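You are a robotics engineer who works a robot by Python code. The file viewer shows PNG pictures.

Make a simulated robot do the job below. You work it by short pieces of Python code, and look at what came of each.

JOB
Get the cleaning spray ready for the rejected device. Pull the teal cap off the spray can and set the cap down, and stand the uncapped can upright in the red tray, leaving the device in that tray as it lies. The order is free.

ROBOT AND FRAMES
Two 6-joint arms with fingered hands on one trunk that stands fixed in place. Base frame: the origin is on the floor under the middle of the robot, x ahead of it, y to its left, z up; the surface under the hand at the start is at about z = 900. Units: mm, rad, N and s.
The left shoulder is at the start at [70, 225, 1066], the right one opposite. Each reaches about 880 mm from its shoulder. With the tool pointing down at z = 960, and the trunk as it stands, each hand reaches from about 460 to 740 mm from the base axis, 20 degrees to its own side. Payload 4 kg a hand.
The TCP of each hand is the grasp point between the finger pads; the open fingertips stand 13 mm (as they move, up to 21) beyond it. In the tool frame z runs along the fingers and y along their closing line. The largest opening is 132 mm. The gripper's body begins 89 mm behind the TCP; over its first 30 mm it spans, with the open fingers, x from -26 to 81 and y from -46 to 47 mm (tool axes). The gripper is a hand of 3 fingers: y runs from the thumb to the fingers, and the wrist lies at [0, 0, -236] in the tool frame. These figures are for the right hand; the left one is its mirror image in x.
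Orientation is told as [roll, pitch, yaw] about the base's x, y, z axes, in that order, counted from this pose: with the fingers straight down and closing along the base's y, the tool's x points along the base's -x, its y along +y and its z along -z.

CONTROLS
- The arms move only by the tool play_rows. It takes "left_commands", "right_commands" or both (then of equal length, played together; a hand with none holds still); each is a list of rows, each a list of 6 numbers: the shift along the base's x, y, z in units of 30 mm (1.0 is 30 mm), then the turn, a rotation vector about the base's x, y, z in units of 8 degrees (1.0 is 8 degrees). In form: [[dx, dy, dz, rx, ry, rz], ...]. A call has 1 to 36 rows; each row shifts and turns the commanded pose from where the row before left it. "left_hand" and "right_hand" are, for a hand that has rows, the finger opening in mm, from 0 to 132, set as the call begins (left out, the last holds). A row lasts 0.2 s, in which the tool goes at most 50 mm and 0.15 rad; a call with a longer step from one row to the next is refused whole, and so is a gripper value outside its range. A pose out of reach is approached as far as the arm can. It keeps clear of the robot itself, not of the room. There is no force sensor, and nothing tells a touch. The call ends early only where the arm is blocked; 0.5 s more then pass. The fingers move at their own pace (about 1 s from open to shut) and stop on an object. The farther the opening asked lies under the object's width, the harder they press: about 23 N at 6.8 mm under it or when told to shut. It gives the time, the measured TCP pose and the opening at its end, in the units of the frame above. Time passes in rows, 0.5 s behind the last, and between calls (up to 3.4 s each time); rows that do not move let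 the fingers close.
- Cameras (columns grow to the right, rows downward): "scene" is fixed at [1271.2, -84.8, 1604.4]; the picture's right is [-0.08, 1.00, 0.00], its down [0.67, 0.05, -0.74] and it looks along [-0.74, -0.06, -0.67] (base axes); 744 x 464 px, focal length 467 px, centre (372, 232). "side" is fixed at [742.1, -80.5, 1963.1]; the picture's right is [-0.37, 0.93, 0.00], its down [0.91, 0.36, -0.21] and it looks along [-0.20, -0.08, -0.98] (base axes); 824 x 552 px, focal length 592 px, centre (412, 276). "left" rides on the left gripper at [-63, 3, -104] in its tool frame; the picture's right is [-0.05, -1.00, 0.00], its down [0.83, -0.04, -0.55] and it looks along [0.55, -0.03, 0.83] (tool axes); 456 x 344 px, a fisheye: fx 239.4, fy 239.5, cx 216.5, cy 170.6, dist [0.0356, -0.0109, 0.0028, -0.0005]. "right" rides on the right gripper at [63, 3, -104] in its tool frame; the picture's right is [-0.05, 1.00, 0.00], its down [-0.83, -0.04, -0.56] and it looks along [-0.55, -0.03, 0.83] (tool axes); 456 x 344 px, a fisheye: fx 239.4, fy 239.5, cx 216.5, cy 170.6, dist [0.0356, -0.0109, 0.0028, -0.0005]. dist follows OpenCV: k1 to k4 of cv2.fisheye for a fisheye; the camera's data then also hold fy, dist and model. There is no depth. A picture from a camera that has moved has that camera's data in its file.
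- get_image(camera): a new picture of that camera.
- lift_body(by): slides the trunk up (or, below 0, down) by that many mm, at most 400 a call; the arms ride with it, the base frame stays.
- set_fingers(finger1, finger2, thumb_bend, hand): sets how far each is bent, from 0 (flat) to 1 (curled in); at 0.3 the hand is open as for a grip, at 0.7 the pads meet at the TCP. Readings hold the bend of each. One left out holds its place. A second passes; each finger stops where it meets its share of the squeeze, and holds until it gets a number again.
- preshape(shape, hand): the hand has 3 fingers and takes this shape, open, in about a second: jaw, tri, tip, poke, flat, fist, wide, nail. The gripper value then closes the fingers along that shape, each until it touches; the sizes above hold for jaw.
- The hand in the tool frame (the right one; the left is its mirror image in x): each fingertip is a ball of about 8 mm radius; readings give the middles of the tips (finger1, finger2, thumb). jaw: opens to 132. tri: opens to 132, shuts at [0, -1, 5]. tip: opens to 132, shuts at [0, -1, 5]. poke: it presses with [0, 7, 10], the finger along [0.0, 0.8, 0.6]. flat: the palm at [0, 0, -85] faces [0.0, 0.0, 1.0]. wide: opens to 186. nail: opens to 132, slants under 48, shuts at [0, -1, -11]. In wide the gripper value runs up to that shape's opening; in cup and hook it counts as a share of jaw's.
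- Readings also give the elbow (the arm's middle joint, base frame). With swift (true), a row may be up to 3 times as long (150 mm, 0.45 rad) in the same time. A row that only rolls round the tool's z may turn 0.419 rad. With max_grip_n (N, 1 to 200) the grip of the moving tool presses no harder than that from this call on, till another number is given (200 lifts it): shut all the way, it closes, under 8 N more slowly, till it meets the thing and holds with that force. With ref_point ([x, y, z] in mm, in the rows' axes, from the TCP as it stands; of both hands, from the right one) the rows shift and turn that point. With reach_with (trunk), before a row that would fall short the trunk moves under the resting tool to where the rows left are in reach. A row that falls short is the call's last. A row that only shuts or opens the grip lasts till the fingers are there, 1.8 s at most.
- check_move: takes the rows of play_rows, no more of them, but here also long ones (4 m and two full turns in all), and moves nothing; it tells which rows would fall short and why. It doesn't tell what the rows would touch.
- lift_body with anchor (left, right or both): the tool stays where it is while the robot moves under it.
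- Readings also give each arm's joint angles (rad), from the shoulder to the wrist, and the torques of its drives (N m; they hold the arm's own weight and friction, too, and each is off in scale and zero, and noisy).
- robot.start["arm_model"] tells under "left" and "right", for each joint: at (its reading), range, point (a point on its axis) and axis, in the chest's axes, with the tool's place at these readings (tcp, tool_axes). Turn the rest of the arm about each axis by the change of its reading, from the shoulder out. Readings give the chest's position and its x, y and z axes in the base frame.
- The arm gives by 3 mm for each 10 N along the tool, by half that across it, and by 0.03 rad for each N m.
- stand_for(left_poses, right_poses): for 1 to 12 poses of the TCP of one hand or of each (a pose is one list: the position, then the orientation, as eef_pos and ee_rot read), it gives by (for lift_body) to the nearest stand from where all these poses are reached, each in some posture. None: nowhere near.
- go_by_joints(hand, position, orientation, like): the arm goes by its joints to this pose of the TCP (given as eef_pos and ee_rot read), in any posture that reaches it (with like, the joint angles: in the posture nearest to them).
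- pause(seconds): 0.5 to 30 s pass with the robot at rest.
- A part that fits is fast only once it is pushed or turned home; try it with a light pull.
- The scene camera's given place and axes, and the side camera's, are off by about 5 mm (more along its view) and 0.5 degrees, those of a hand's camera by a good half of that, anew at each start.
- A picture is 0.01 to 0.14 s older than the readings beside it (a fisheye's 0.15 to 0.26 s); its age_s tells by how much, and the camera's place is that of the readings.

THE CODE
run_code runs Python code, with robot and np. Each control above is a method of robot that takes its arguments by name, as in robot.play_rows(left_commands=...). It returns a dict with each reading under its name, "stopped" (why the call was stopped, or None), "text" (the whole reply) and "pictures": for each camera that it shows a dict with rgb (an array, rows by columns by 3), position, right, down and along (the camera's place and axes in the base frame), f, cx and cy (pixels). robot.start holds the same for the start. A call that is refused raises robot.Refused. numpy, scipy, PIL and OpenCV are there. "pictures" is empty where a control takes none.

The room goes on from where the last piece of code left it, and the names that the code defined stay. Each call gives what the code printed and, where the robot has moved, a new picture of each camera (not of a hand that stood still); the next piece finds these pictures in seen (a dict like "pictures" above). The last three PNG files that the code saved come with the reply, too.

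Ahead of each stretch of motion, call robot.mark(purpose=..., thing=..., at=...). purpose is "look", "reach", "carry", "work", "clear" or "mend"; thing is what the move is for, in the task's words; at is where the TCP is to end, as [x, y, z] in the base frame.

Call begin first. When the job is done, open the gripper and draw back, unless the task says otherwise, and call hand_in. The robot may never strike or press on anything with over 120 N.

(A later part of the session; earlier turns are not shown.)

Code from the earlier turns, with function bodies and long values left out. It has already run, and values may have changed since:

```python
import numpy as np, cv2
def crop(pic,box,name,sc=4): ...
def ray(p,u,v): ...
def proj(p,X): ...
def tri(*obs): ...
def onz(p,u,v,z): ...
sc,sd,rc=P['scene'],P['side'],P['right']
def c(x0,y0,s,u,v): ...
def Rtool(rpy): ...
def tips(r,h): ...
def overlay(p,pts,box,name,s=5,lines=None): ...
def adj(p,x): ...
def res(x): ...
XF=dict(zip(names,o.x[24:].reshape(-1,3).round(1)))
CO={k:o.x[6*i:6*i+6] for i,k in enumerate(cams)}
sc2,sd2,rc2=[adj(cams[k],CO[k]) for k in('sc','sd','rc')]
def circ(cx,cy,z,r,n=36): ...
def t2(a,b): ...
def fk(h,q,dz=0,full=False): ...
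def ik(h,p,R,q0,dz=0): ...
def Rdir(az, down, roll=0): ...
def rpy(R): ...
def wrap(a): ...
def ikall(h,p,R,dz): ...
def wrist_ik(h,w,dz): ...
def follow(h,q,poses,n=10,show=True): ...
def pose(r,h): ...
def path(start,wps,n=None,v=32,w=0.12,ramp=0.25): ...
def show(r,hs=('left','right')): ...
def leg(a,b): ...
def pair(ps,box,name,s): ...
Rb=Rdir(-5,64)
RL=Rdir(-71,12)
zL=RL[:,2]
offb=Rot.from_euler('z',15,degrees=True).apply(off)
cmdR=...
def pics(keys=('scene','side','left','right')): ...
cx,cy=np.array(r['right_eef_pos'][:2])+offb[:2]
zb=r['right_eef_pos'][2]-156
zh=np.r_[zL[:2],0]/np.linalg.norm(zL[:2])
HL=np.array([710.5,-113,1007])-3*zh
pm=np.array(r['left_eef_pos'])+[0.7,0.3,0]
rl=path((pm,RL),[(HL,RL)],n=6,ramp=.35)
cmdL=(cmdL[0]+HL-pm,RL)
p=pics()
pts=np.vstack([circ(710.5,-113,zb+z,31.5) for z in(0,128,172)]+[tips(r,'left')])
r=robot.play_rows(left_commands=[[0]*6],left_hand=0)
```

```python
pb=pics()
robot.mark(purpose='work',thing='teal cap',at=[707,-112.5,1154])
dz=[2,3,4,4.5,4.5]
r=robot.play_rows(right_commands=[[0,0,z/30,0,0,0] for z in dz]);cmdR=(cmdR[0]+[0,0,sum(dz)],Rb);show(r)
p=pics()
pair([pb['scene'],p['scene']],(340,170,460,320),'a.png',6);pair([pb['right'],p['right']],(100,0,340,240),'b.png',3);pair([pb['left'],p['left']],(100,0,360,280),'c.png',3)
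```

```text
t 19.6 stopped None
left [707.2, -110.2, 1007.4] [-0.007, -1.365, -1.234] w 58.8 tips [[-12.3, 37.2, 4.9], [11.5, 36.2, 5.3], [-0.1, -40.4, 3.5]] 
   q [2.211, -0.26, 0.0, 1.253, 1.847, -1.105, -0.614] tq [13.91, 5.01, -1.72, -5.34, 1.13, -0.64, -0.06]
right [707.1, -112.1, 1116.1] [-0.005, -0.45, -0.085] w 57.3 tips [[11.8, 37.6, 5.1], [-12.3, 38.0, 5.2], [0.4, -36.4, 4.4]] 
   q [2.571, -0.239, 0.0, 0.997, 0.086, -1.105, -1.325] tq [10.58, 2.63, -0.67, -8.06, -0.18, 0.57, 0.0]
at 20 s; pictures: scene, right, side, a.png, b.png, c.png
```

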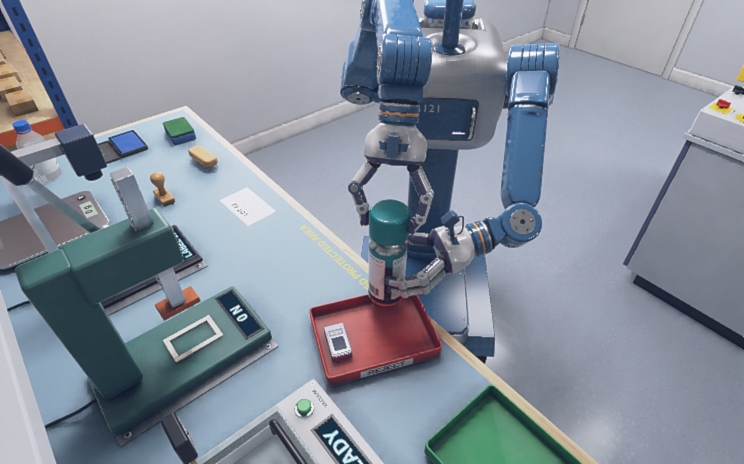

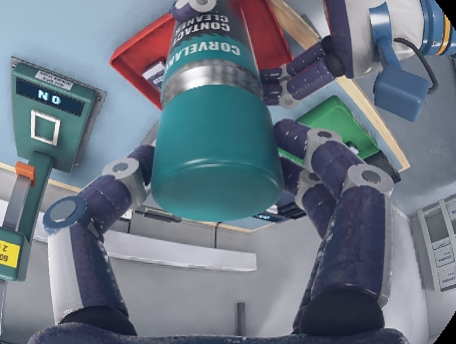

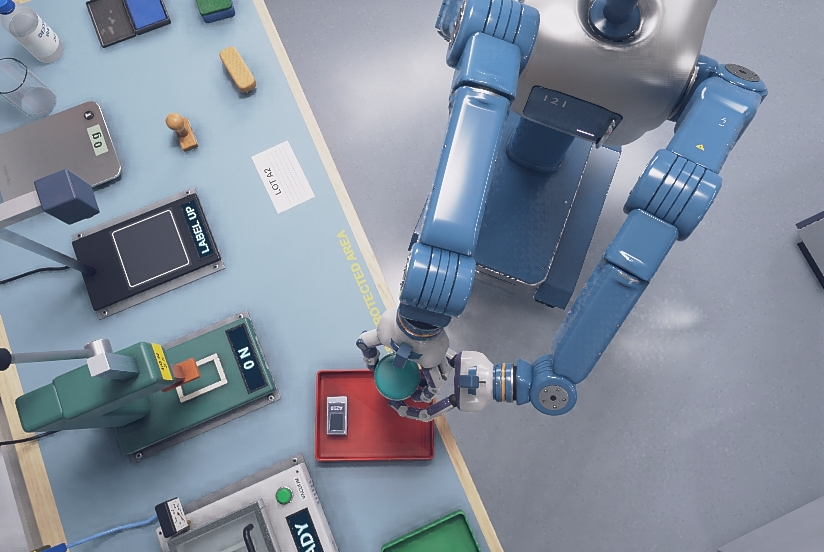

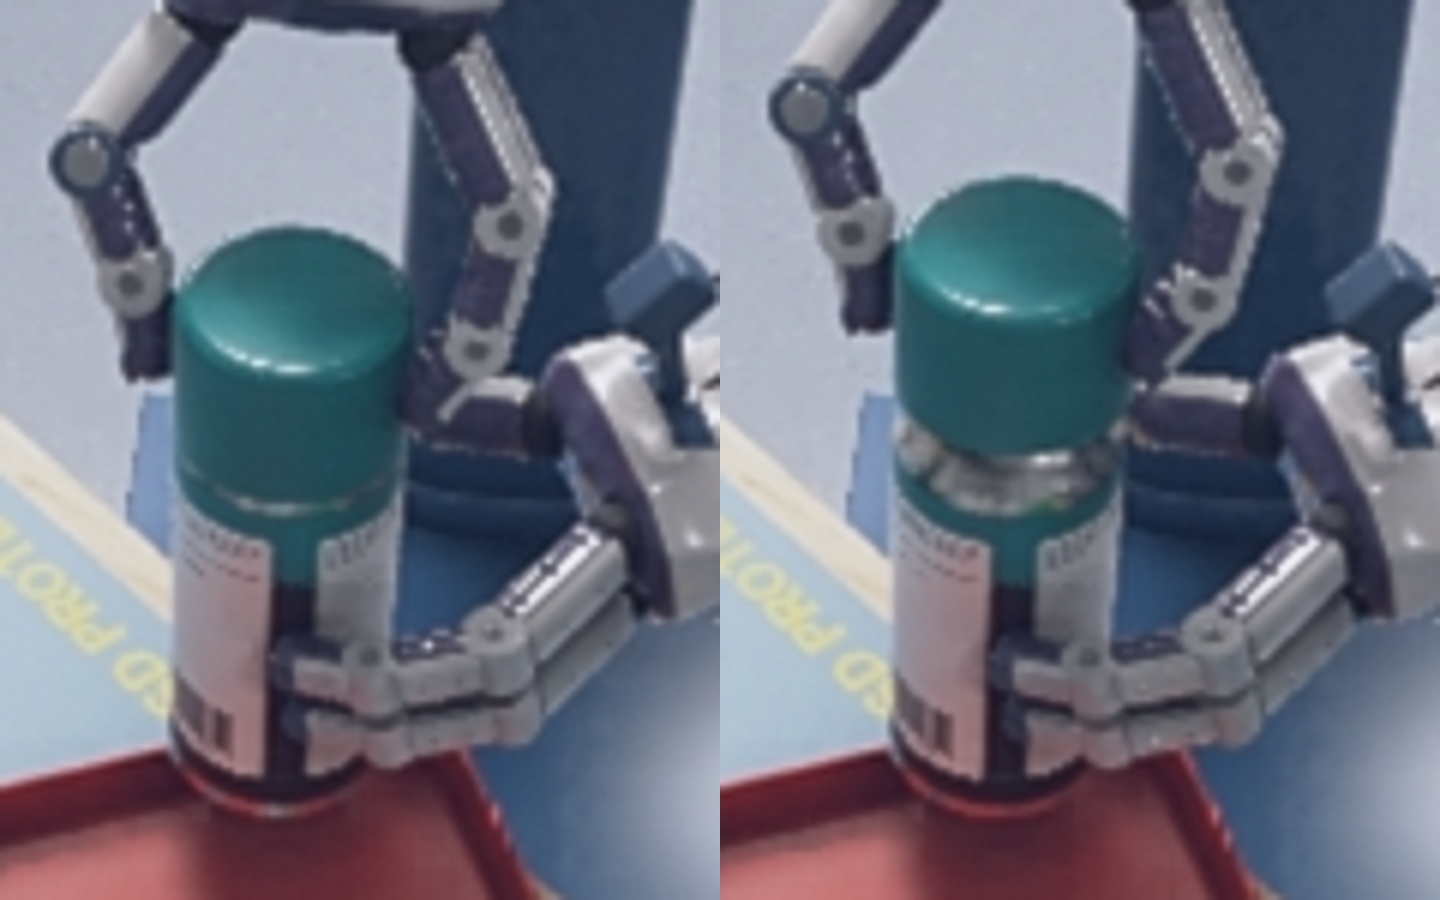

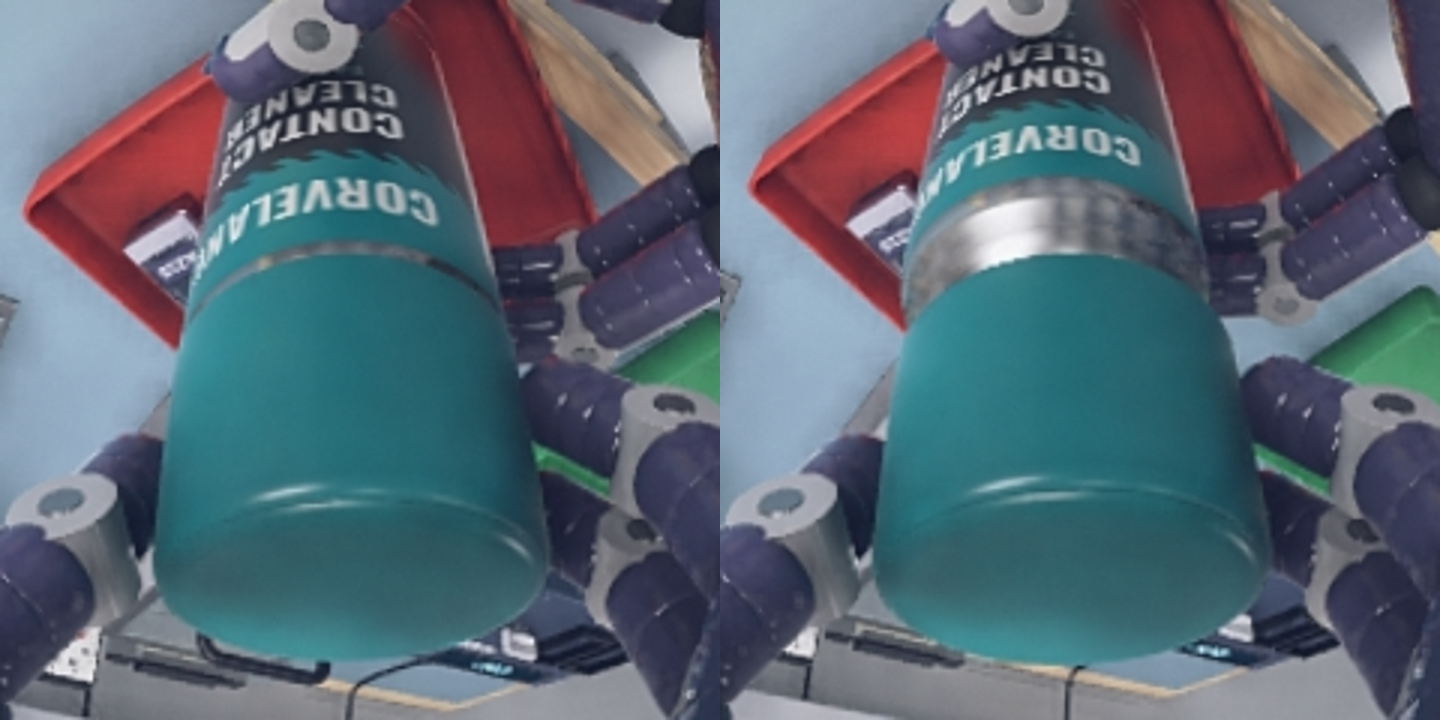

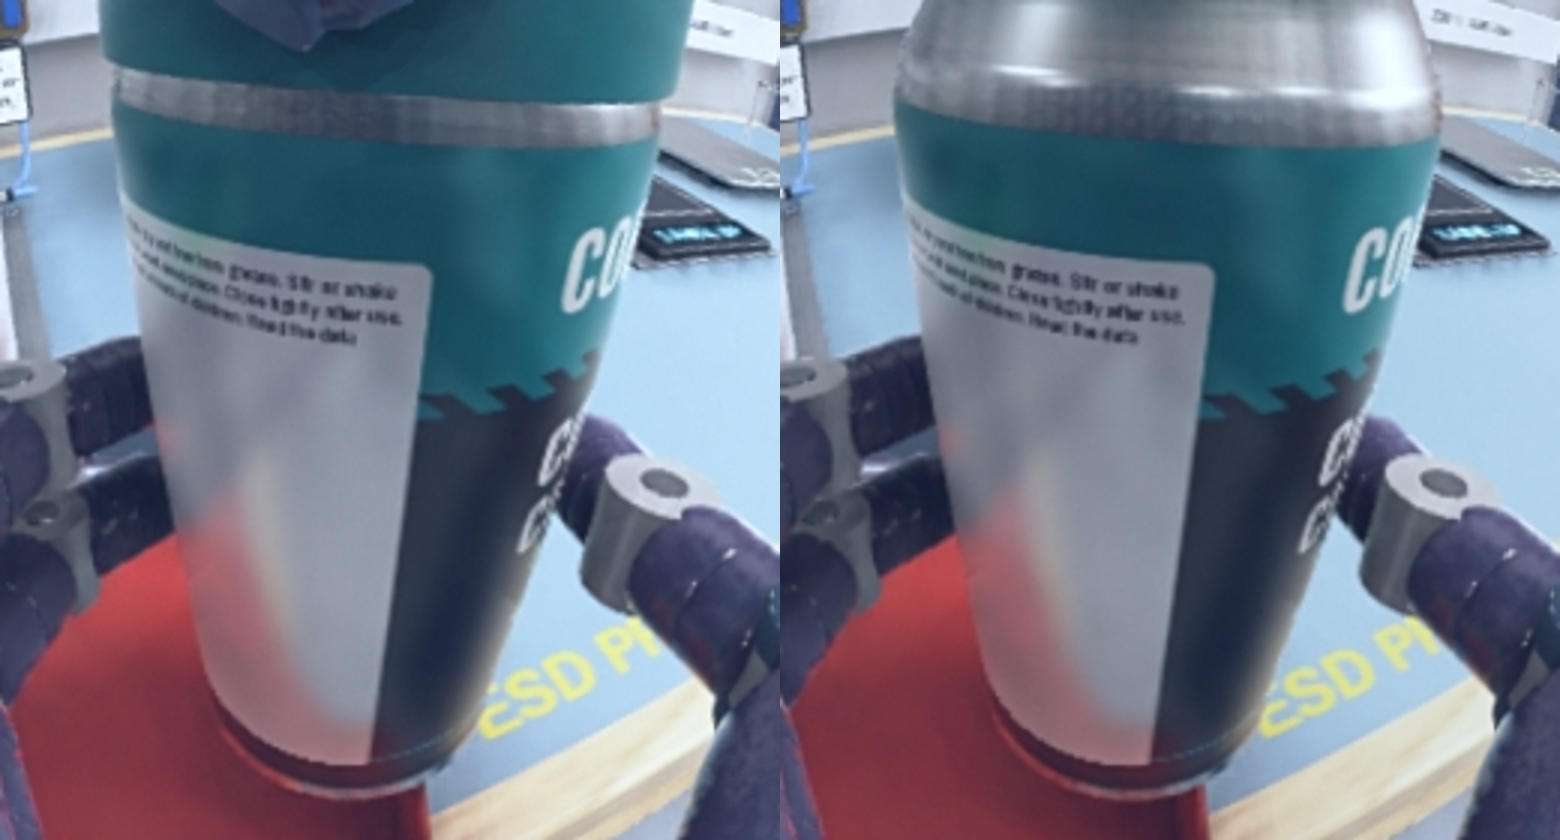

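```python
rows=[[0,0,z/30,0,0,0] for z in(10,17,11)]
ck=robot.check_move(right_commands=rows)['text'];print(ck)
if 'fall short' not in ck:
    r=robot.play_rows(right_commands=rows);cmdR=(cmdR[0]+[0,0,38],Rb);show(r)
p=pics()
cx,cy=np.array(r['left_eef_pos'][:2])+[2.5,-2.5];zb=r['left_eef_pos'][2]-69
pts=np.vstack([circ(cx,cy,zb+z,31.5) for z in(0,126)])
overlay(p['scene'],pts,(340,150,460,320),'a.png',6)
# tray floor from the inner wall foot
pt=np.array([[*XF['t1'][:2],z] for z in(899,902,905,924)]+[[*XF['t2'][:2],z] for z in(899,902,905,924)]+[[*XF['t3'][:2],z] for z in(899,924)]+[[*XF['t4'][:2],z] for z in(899,924)])
overlay(sc2,pt,(295,275,455,395),'b.png',7)
```

```text
every row is in reach
right fingertips at the last pose, as now bent (base frame): [[702.0, -74.0, 1144.0], [723.0, -76.0, 1154.0], [705.0, -150.0, 1150.0]]
t 20.6 stopped None
left [707.3, -110.1, 1007.8] [-0.005, -1.363, -1.238] w 58.8 tips [[-12.3, 37.2, 4.9], [11.5, 36.2, 5.3], [-0.1, -40.4, 3.5]] 
   q [2.211, -0.26, 0.0, 1.253, 1.847, -1.105, -0.614] tq [13.92, 5.52, -1.42, -5.26, 1.05, -0.62, -0.16]
right [703.9, -113.3, 1155.0] [-0.006, -0.45, -0.09] w 57.3 tips [[11.8, 37.6, 5.1], [-12.3, 38.0, 5.2], [0.4, -36.4, 4.4]] 
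   q [2.557, -0.223, 0.0, 0.853, 0.07, -1.236, -1.321] tq [9.94, 2.15, -0.31, -7.93, -0.11, 0.64, -0.04]
at 21 s; pictures: scene, right, side, a.png, b.png
```

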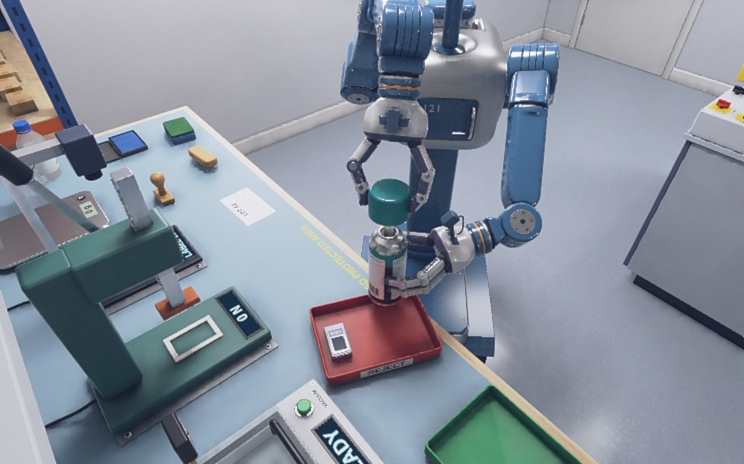

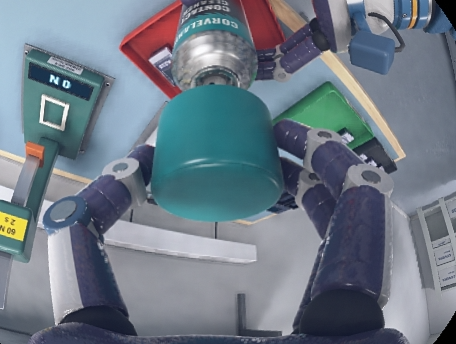

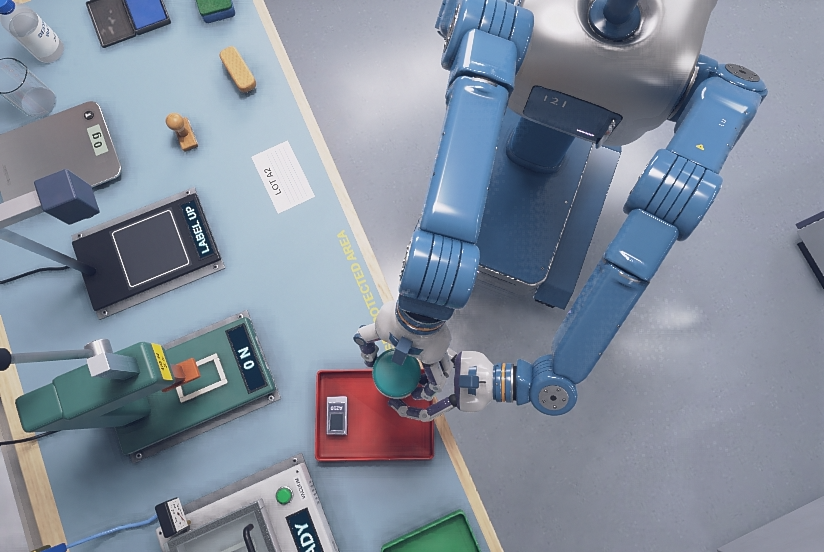

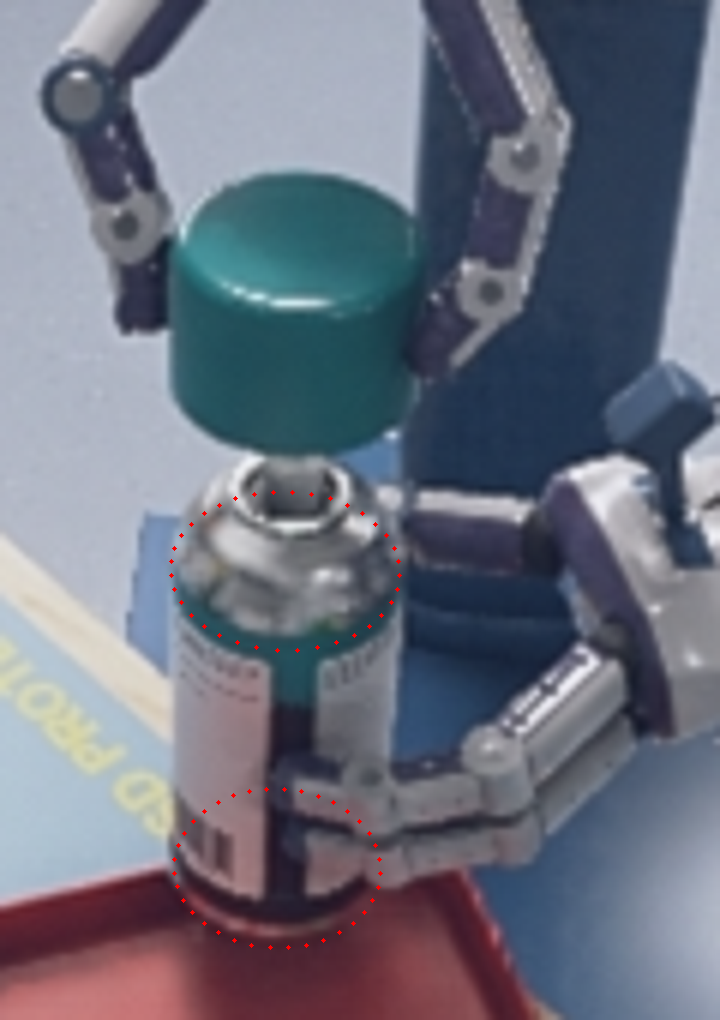

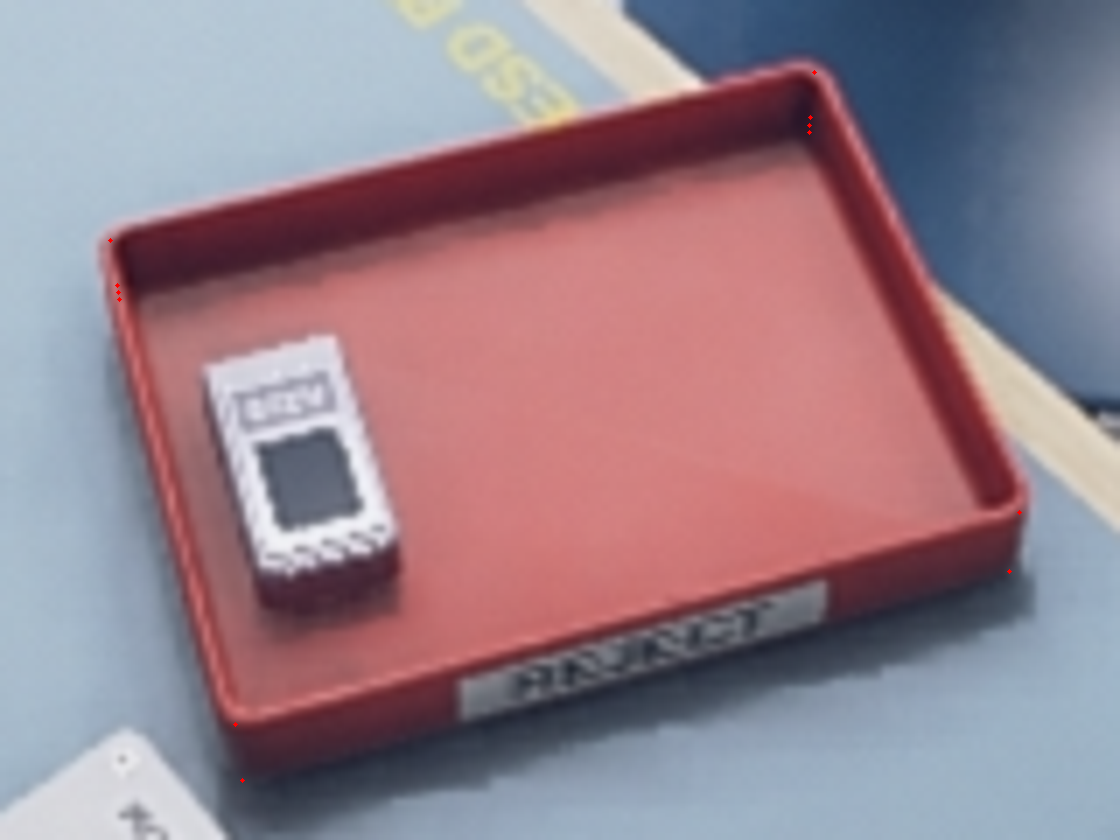

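```python
N=16
TR=np.array([618,-292,926.5])
rr=path(cmdR,[([682,-172,1146],Rb),([632,-268,1030],Rb),(TR+[0,0,32],Rb),(TR+[0,0,6],Rb)],n=N-2,ramp=.28)+[[0,0,-3.5/30,0,0,0],[0,0,-2.5/30,0,0,0]]
pl=np.array(r['left_eef_pos']);TL=np.array([763.5,-106.5,971.5])
rl=[[0]*6]*2+path((pl,RL),[([752,-107.5,1005],RL),(TL+[0,0,20],RL),(TL+[0,0,5],RL)],n=N-4,ramp=.3)+[[0,0,-3/30,0,0,0],[0,0,-2/30,0,0,0]]
print(np.linalg.norm(np.array(rr)[:,:3],axis=1)*30);print(pl+np.cumsum(np.array(rl)[:,:3]*30,0))
ck=robot.check_move(left_commands=rl,right_commands=rr)['text'];print(ck)
if 'fall short' not in ck:
    robot.mark(purpose='carry',thing='uncapped can and teal cap',at=[float(x) for x in TL])
    r=robot.play_rows(left_commands=rl,right_commands=rr);cmdR=(TR,Rb);cmdL=(cmdL[0]+TL-pl,RL);show(r)
```

```text
[ 4.47  13.298 21.39  26.822 28.942 32.857 35.525 35.59  32.619 33.074 29.348 20.205 12.467  4.194  3.5    2.5  ]
[[ 707.3   -110.1   1007.8  ]
 [ 707.3   -110.1   1007.8  ]
 [ 708.882 -110.025 1007.798]
 [ 713.512 -109.799 1007.767]
 [ 720.852 -109.424 1007.631]
 [ 730.358 -108.904 1007.253]
 [ 739.228 -108.373 1006.623]
 [ 747.211 -107.845 1005.734]
 [ 754.573 -107.296 1003.999]
 [ 761.812 -106.657  996.629]
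 [ 763.5   -106.5    988.334]
 [ 763.5   -106.5    982.004]
 [ 763.5   -106.5    977.907]
 [ 763.5   -106.5    976.5  ]
 [ 763.5   -106.5    973.5  ]
 [ 763.5   -106.5    971.5  ]]
every row is in reach
left fingertips at the last pose, as now bent (base frame): [[803.0, -101.0, 982.0], [800.0, -97.0, 959.0], [729.0, -123.0, 970.0]]
right fingertips at the last pose, as now bent (base frame): [[613.0, -253.0, 917.0], [634.0, -255.0, 927.0], [616.0, -329.0, 923.0]]
t 24.1 stopped None
left [763.9, -105.3, 972.0] [0.004, -1.365, -1.245] w 58.8 tips [[-12.3, 37.2, 4.9], [11.5, 36.2, 5.3], [-0.1, -40.4, 3.5]] 
   q [1.932, -0.201, 0.0, 0.822, 1.682, -1.051, -0.445] tq [15.04, 3.76, -1.67, -5.82, 1.07, -0.47, -0.07]
right [618.3, -289.7, 925.8] [-0.002, -0.451, -0.085] w 57.1 tips [[11.8, 37.6, 5.1], [-12.6, 37.2, 4.8], [0.4, -36.4, 4.4]] 
   q [2.686, 0.211, 0.0, 1.841, -0.443, -0.393, -1.251] tq [9.4, -4.69, -0.64, -6.03, -0.13, 0.57, -0.01]
at 24 s; pictures: scene, right, left, side
```

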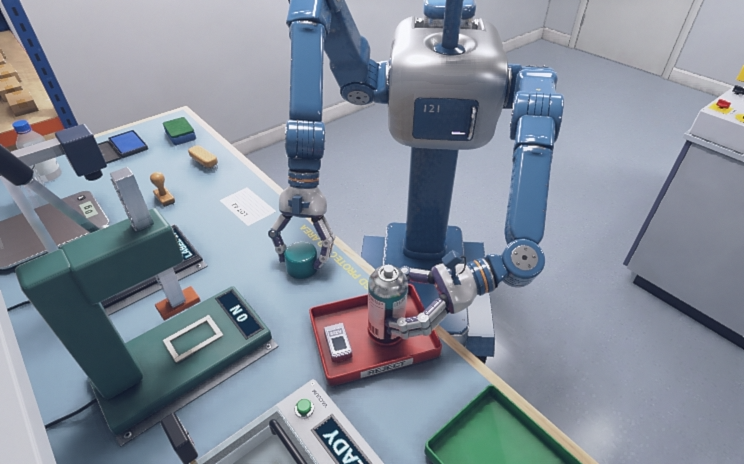

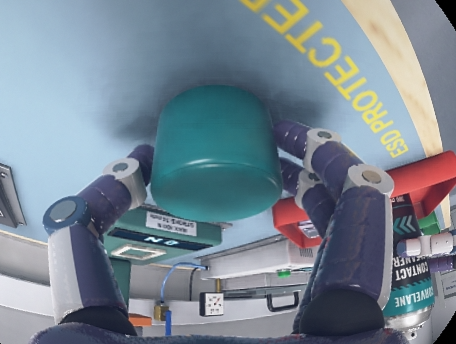

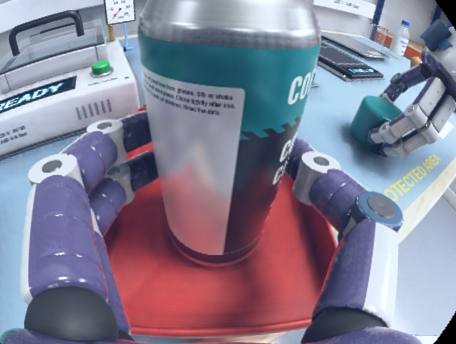

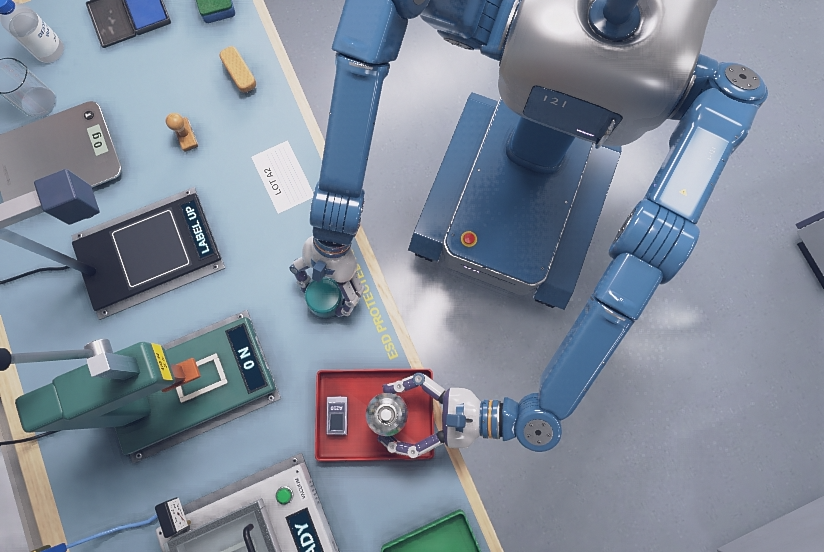

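```python
r=robot.play_rows(left_commands=[[0,0,-3/30,0,0,0]],right_commands=[[0,0,-2/30,0,0,0]]);cmdR=(cmdR[0]-[0,0,2],Rb);cmdL=(cmdL[0]-[0,0,3],RL);show(r)
p=pics()
crop(p['scene'],(260,220,460,380),'a.png',6);crop(p['left'],(130,80,440,300),'b.png',4)
```

```text
t 24.8 stopped None
left [764.3, -106.6, 969.0] [0.0, -1.364, -1.244] w 58.8 tips [[-12.2, 35.5, 5.4], [11.5, 36.2, 5.3], [-0.1, -40.4, 3.5]] 
   q [1.925, -0.201, 0.0, 0.819, 1.684, -1.049, -0.449] tq [16.13, 2.57, -1.45, -5.5, 1.2, -0.47, -0.15]
right [618.2, -291.2, 924.8] [-0.002, -0.451, -0.085] w 57.1 tips [[11.8, 37.6, 5.1], [-12.6, 37.2, 4.8], [0.4, -36.4, 4.4]] 
   q [2.683, 0.215, 0.0, 1.841, -0.449, -0.391, -1.248] tq [8.69, -3.34, -0.49, -7.35, -0.17, 0.6, 0.02]
at 25 s; pictures: scene, left, side, a.png, b.png
```

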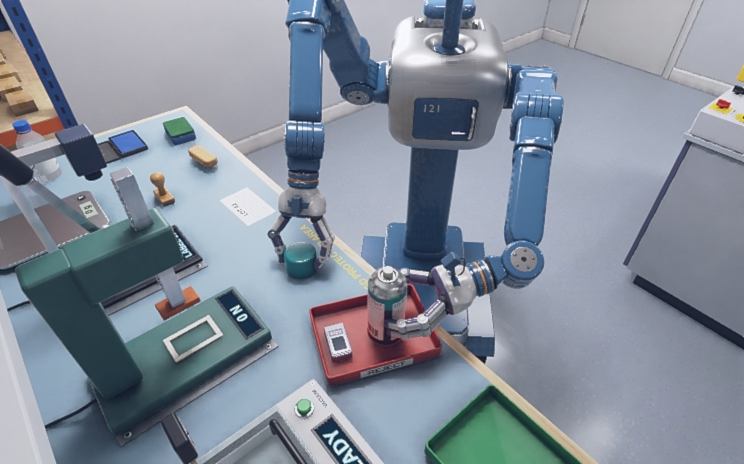

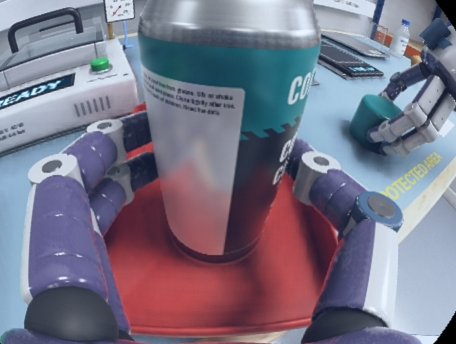

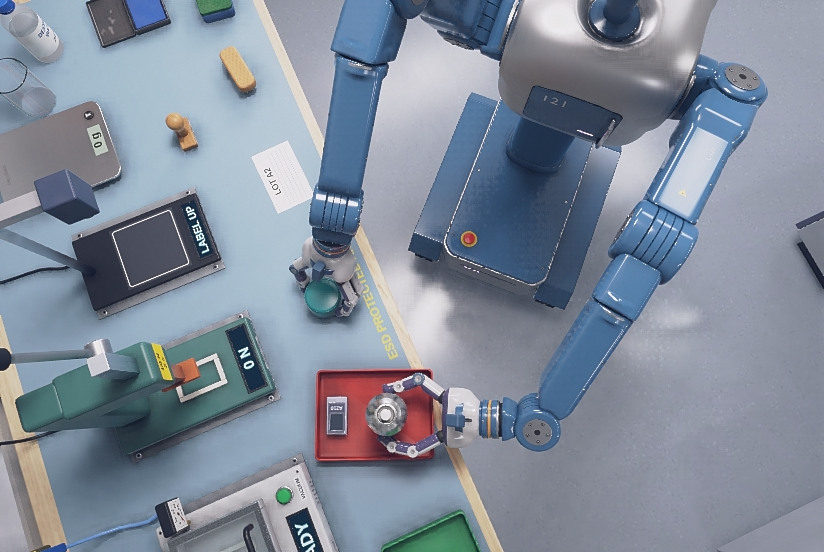

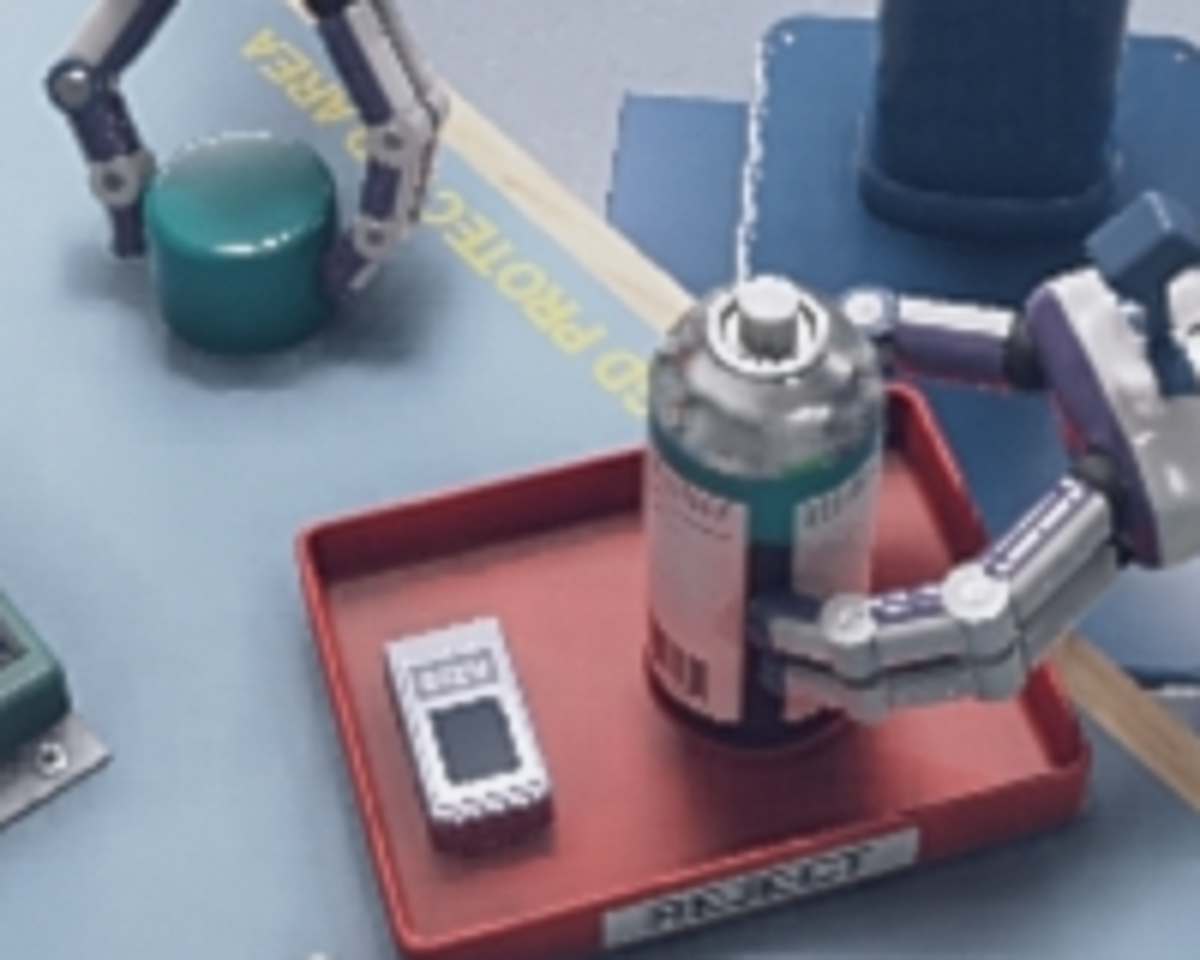

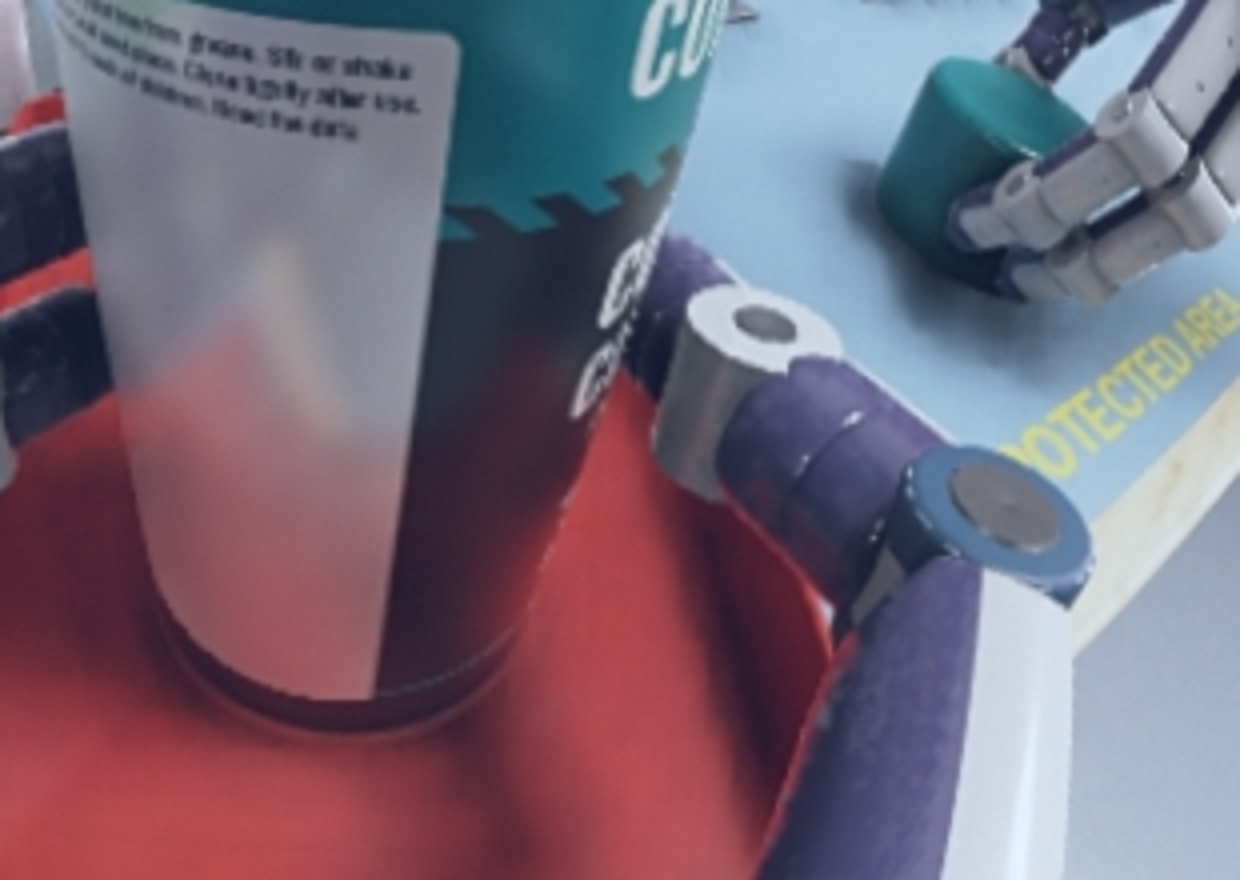

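```python
r=robot.play_rows(left_commands=[[0,0,-2.5/30,0,0,0]],right_commands=[[0,0,-2.5/30,0,0,0]]);cmdR=(cmdR[0]-[0,0,2.5],Rb);cmdL=(cmdL[0]-[0,0,2.5],RL);show(r)
```

```text
t 25.4 stopped None
left [764.5, -106.9, 968.6] [0.023, -1.366, -1.262] w 58.8 tips [[-12.2, 35.5, 5.4], [11.5, 36.2, 5.3], [-0.1, -40.4, 3.5]] 
   q [1.918, -0.201, 0.0, 0.812, 1.684, -1.051, -0.452] tq [12.41, 3.39, -1.26, -4.37, 0.53, 0.03, -0.01]
right [617.4, -291.5, 923.7] [-0.002, -0.452, -0.085] w 57.1 tips [[11.8, 37.6, 5.1], [-12.6, 37.2, 4.8], [0.4, -36.4, 4.4]] 
   q [2.681, 0.216, 0.0, 1.847, -0.457, -0.384, -1.241] tq [7.2, -2.93, -0.83, -4.87, -0.07, 0.31, 0.01]
at 25 s; pictures: scene, side
```

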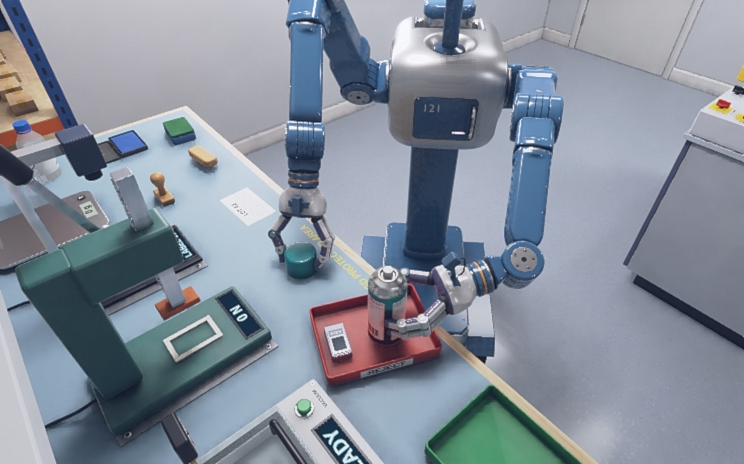

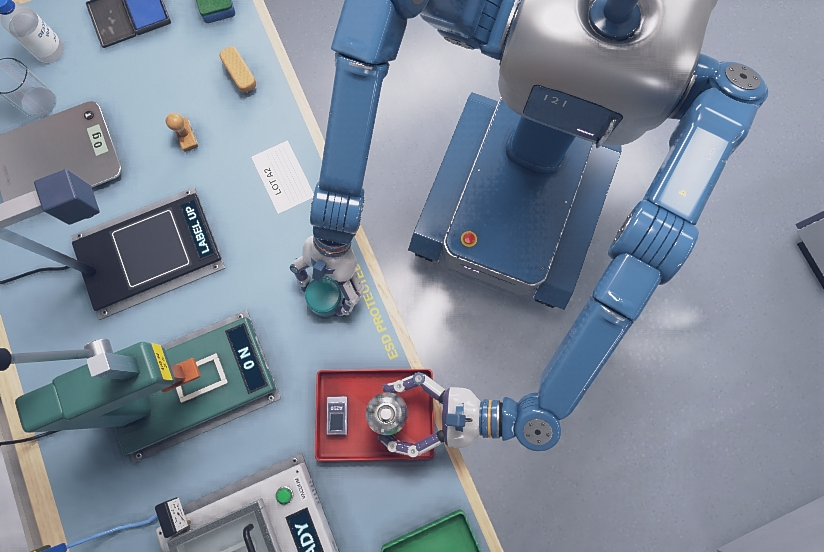

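```python
EL=cmdL[0]-125*zL+[0,0,20];ER=cmdR[0]+[-45,0,130]
rl=path(cmdL,[(EL,RL)],n=8,ramp=.35);rr=path(cmdR,[(ER,Rb)],n=8,ramp=.35)
ck=robot.check_move(left_commands=rl,right_commands=rr)['text'];print(ck)
robot.mark(purpose='clear',thing='uncapped can and teal cap',at=[float(x) for x in EL])
r=robot.play_rows(left_commands=[[0]*6],right_commands=[[0]*6],left_hand=105,right_hand=105);show(r)
if 'fall short' not in ck and r['left_width']>92 and r['right_width']>92:
    r=robot.play_rows(left_commands=rl,right_commands=rr);cmdL=(EL,RL);cmdR=(ER,Rb);show(r)
p=pics()
pair([sc,p['scene']],(270,230,460,395),'a.png',4);pair([sd,p['side']],(290,270,460,475),'b.png',4)
```

```text
every row is in reach
left fingertips at the last pose, as now bent (base frame): [[762.0, 14.0, 1023.0], [760.0, 19.0, 999.0], [689.0, -7.0, 1011.0]]
right fingertips at the last pose, as now bent (base frame): [[568.0, -253.0, 1043.0], [589.0, -256.0, 1053.0], [572.0, -329.0, 1049.0]]
t 27.7 stopped None
left [764.2, -106.0, 964.4] [0.004, -1.365, -1.246] w 105.3 tips [[-11.7, 59.6, 6.1], [12.2, 59.8, 6.7], [0.5, -61.2, 3.9]] 
   q [1.909, -0.201, 0.0, 0.805, 1.682, -1.047, -0.45] tq [13.78, 2.0, -1.11, -5.24, 0.78, -0.22, -0.18]
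right [617.9, -292.5, 920.7] [-0.002, -0.451, -0.085] w 104.4 tips [[11.9, 59.6, 5.2], [-12.3, 60.2, 5.2], [-0.1, -60.5, 4.7]] 
   q [2.679, 0.22, 0.0, 1.845, -0.464, -0.382, -1.237] tq [9.34, -4.15, -0.54, -7.06, -0.14, 0.44, -0.02]
t 29.7 stopped None
left [725.7, 8.0, 1012.4] [-0.01, -1.367, -1.236] w 105.3 tips [[-11.7, 59.6, 6.1], [12.2, 59.8, 6.7], [0.5, -61.2, 3.9]] 
   q [2.183, 0.005, 0.0, 1.21, 1.581, -1.19, -0.585] tq [12.65, 1.16, -1.43, -4.8, 0.6, -0.37, -0.04]
right [573.5, -292.3, 1050.3] [-0.004, -0.451, -0.085] w 104.4 tips [[11.9, 59.6, 5.2], [-12.3, 60.2, 5.2], [-0.1, -60.5, 4.7]] 
   q [2.998, 0.223, 0.0, 1.848, -0.351, -0.695, -1.351] tq [5.51, -3.72, -0.46, -7.77, 0.06, 0.38, 0.05]
at 30 s; pictures: scene, right, left, side, a.png, b.png
```

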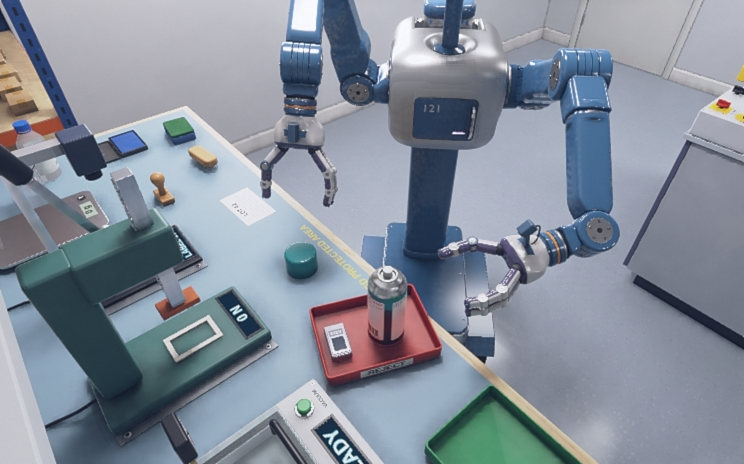

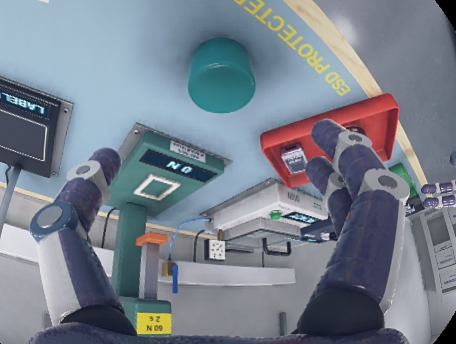

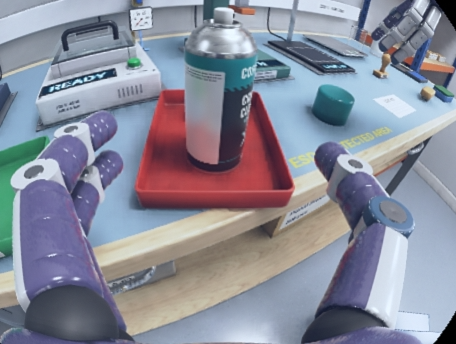

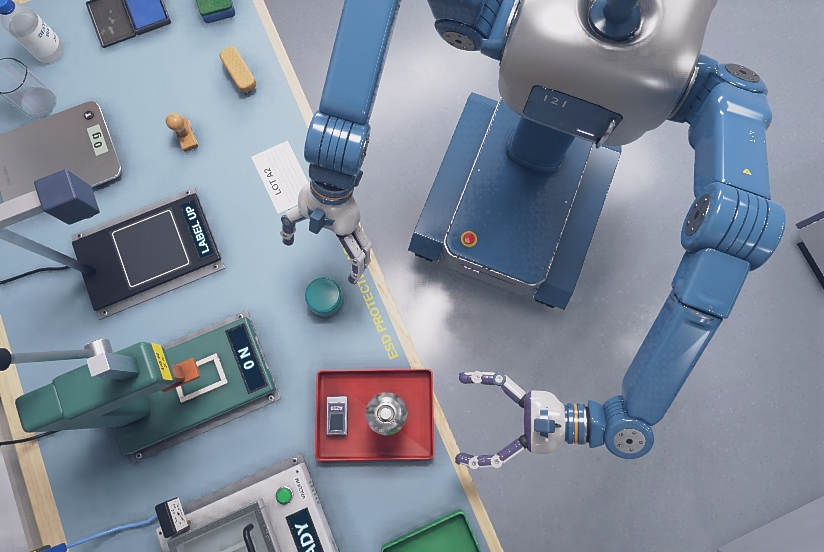

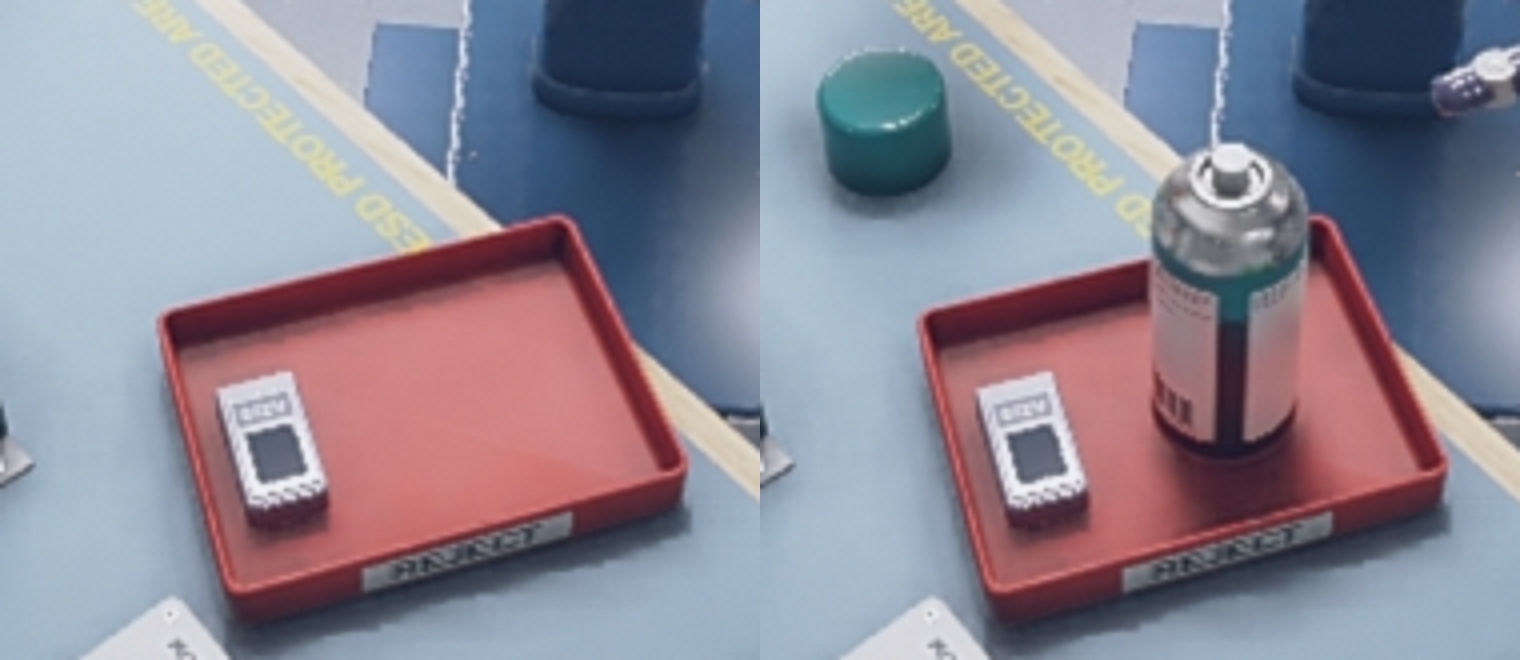

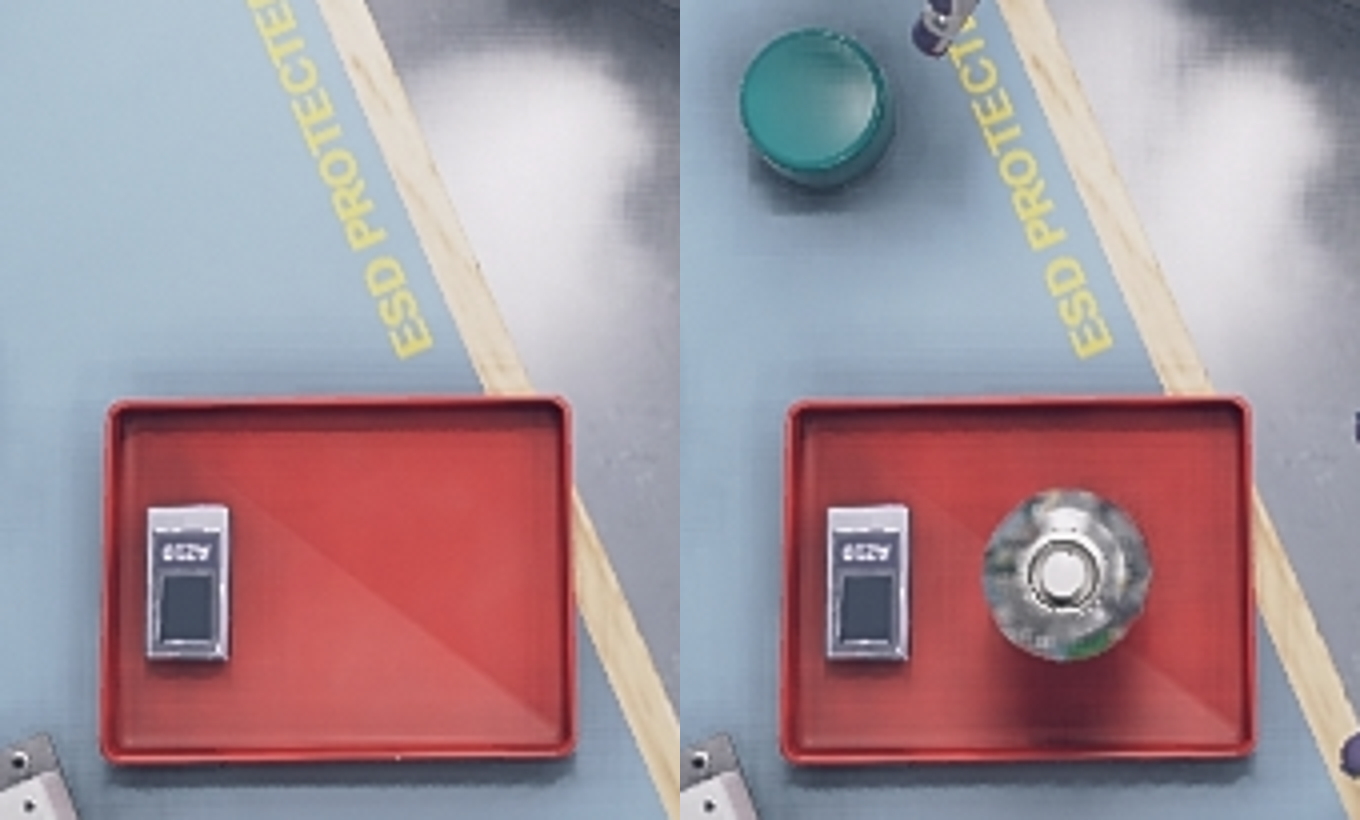

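Request:
hand_in()

```text
Handed in.
```

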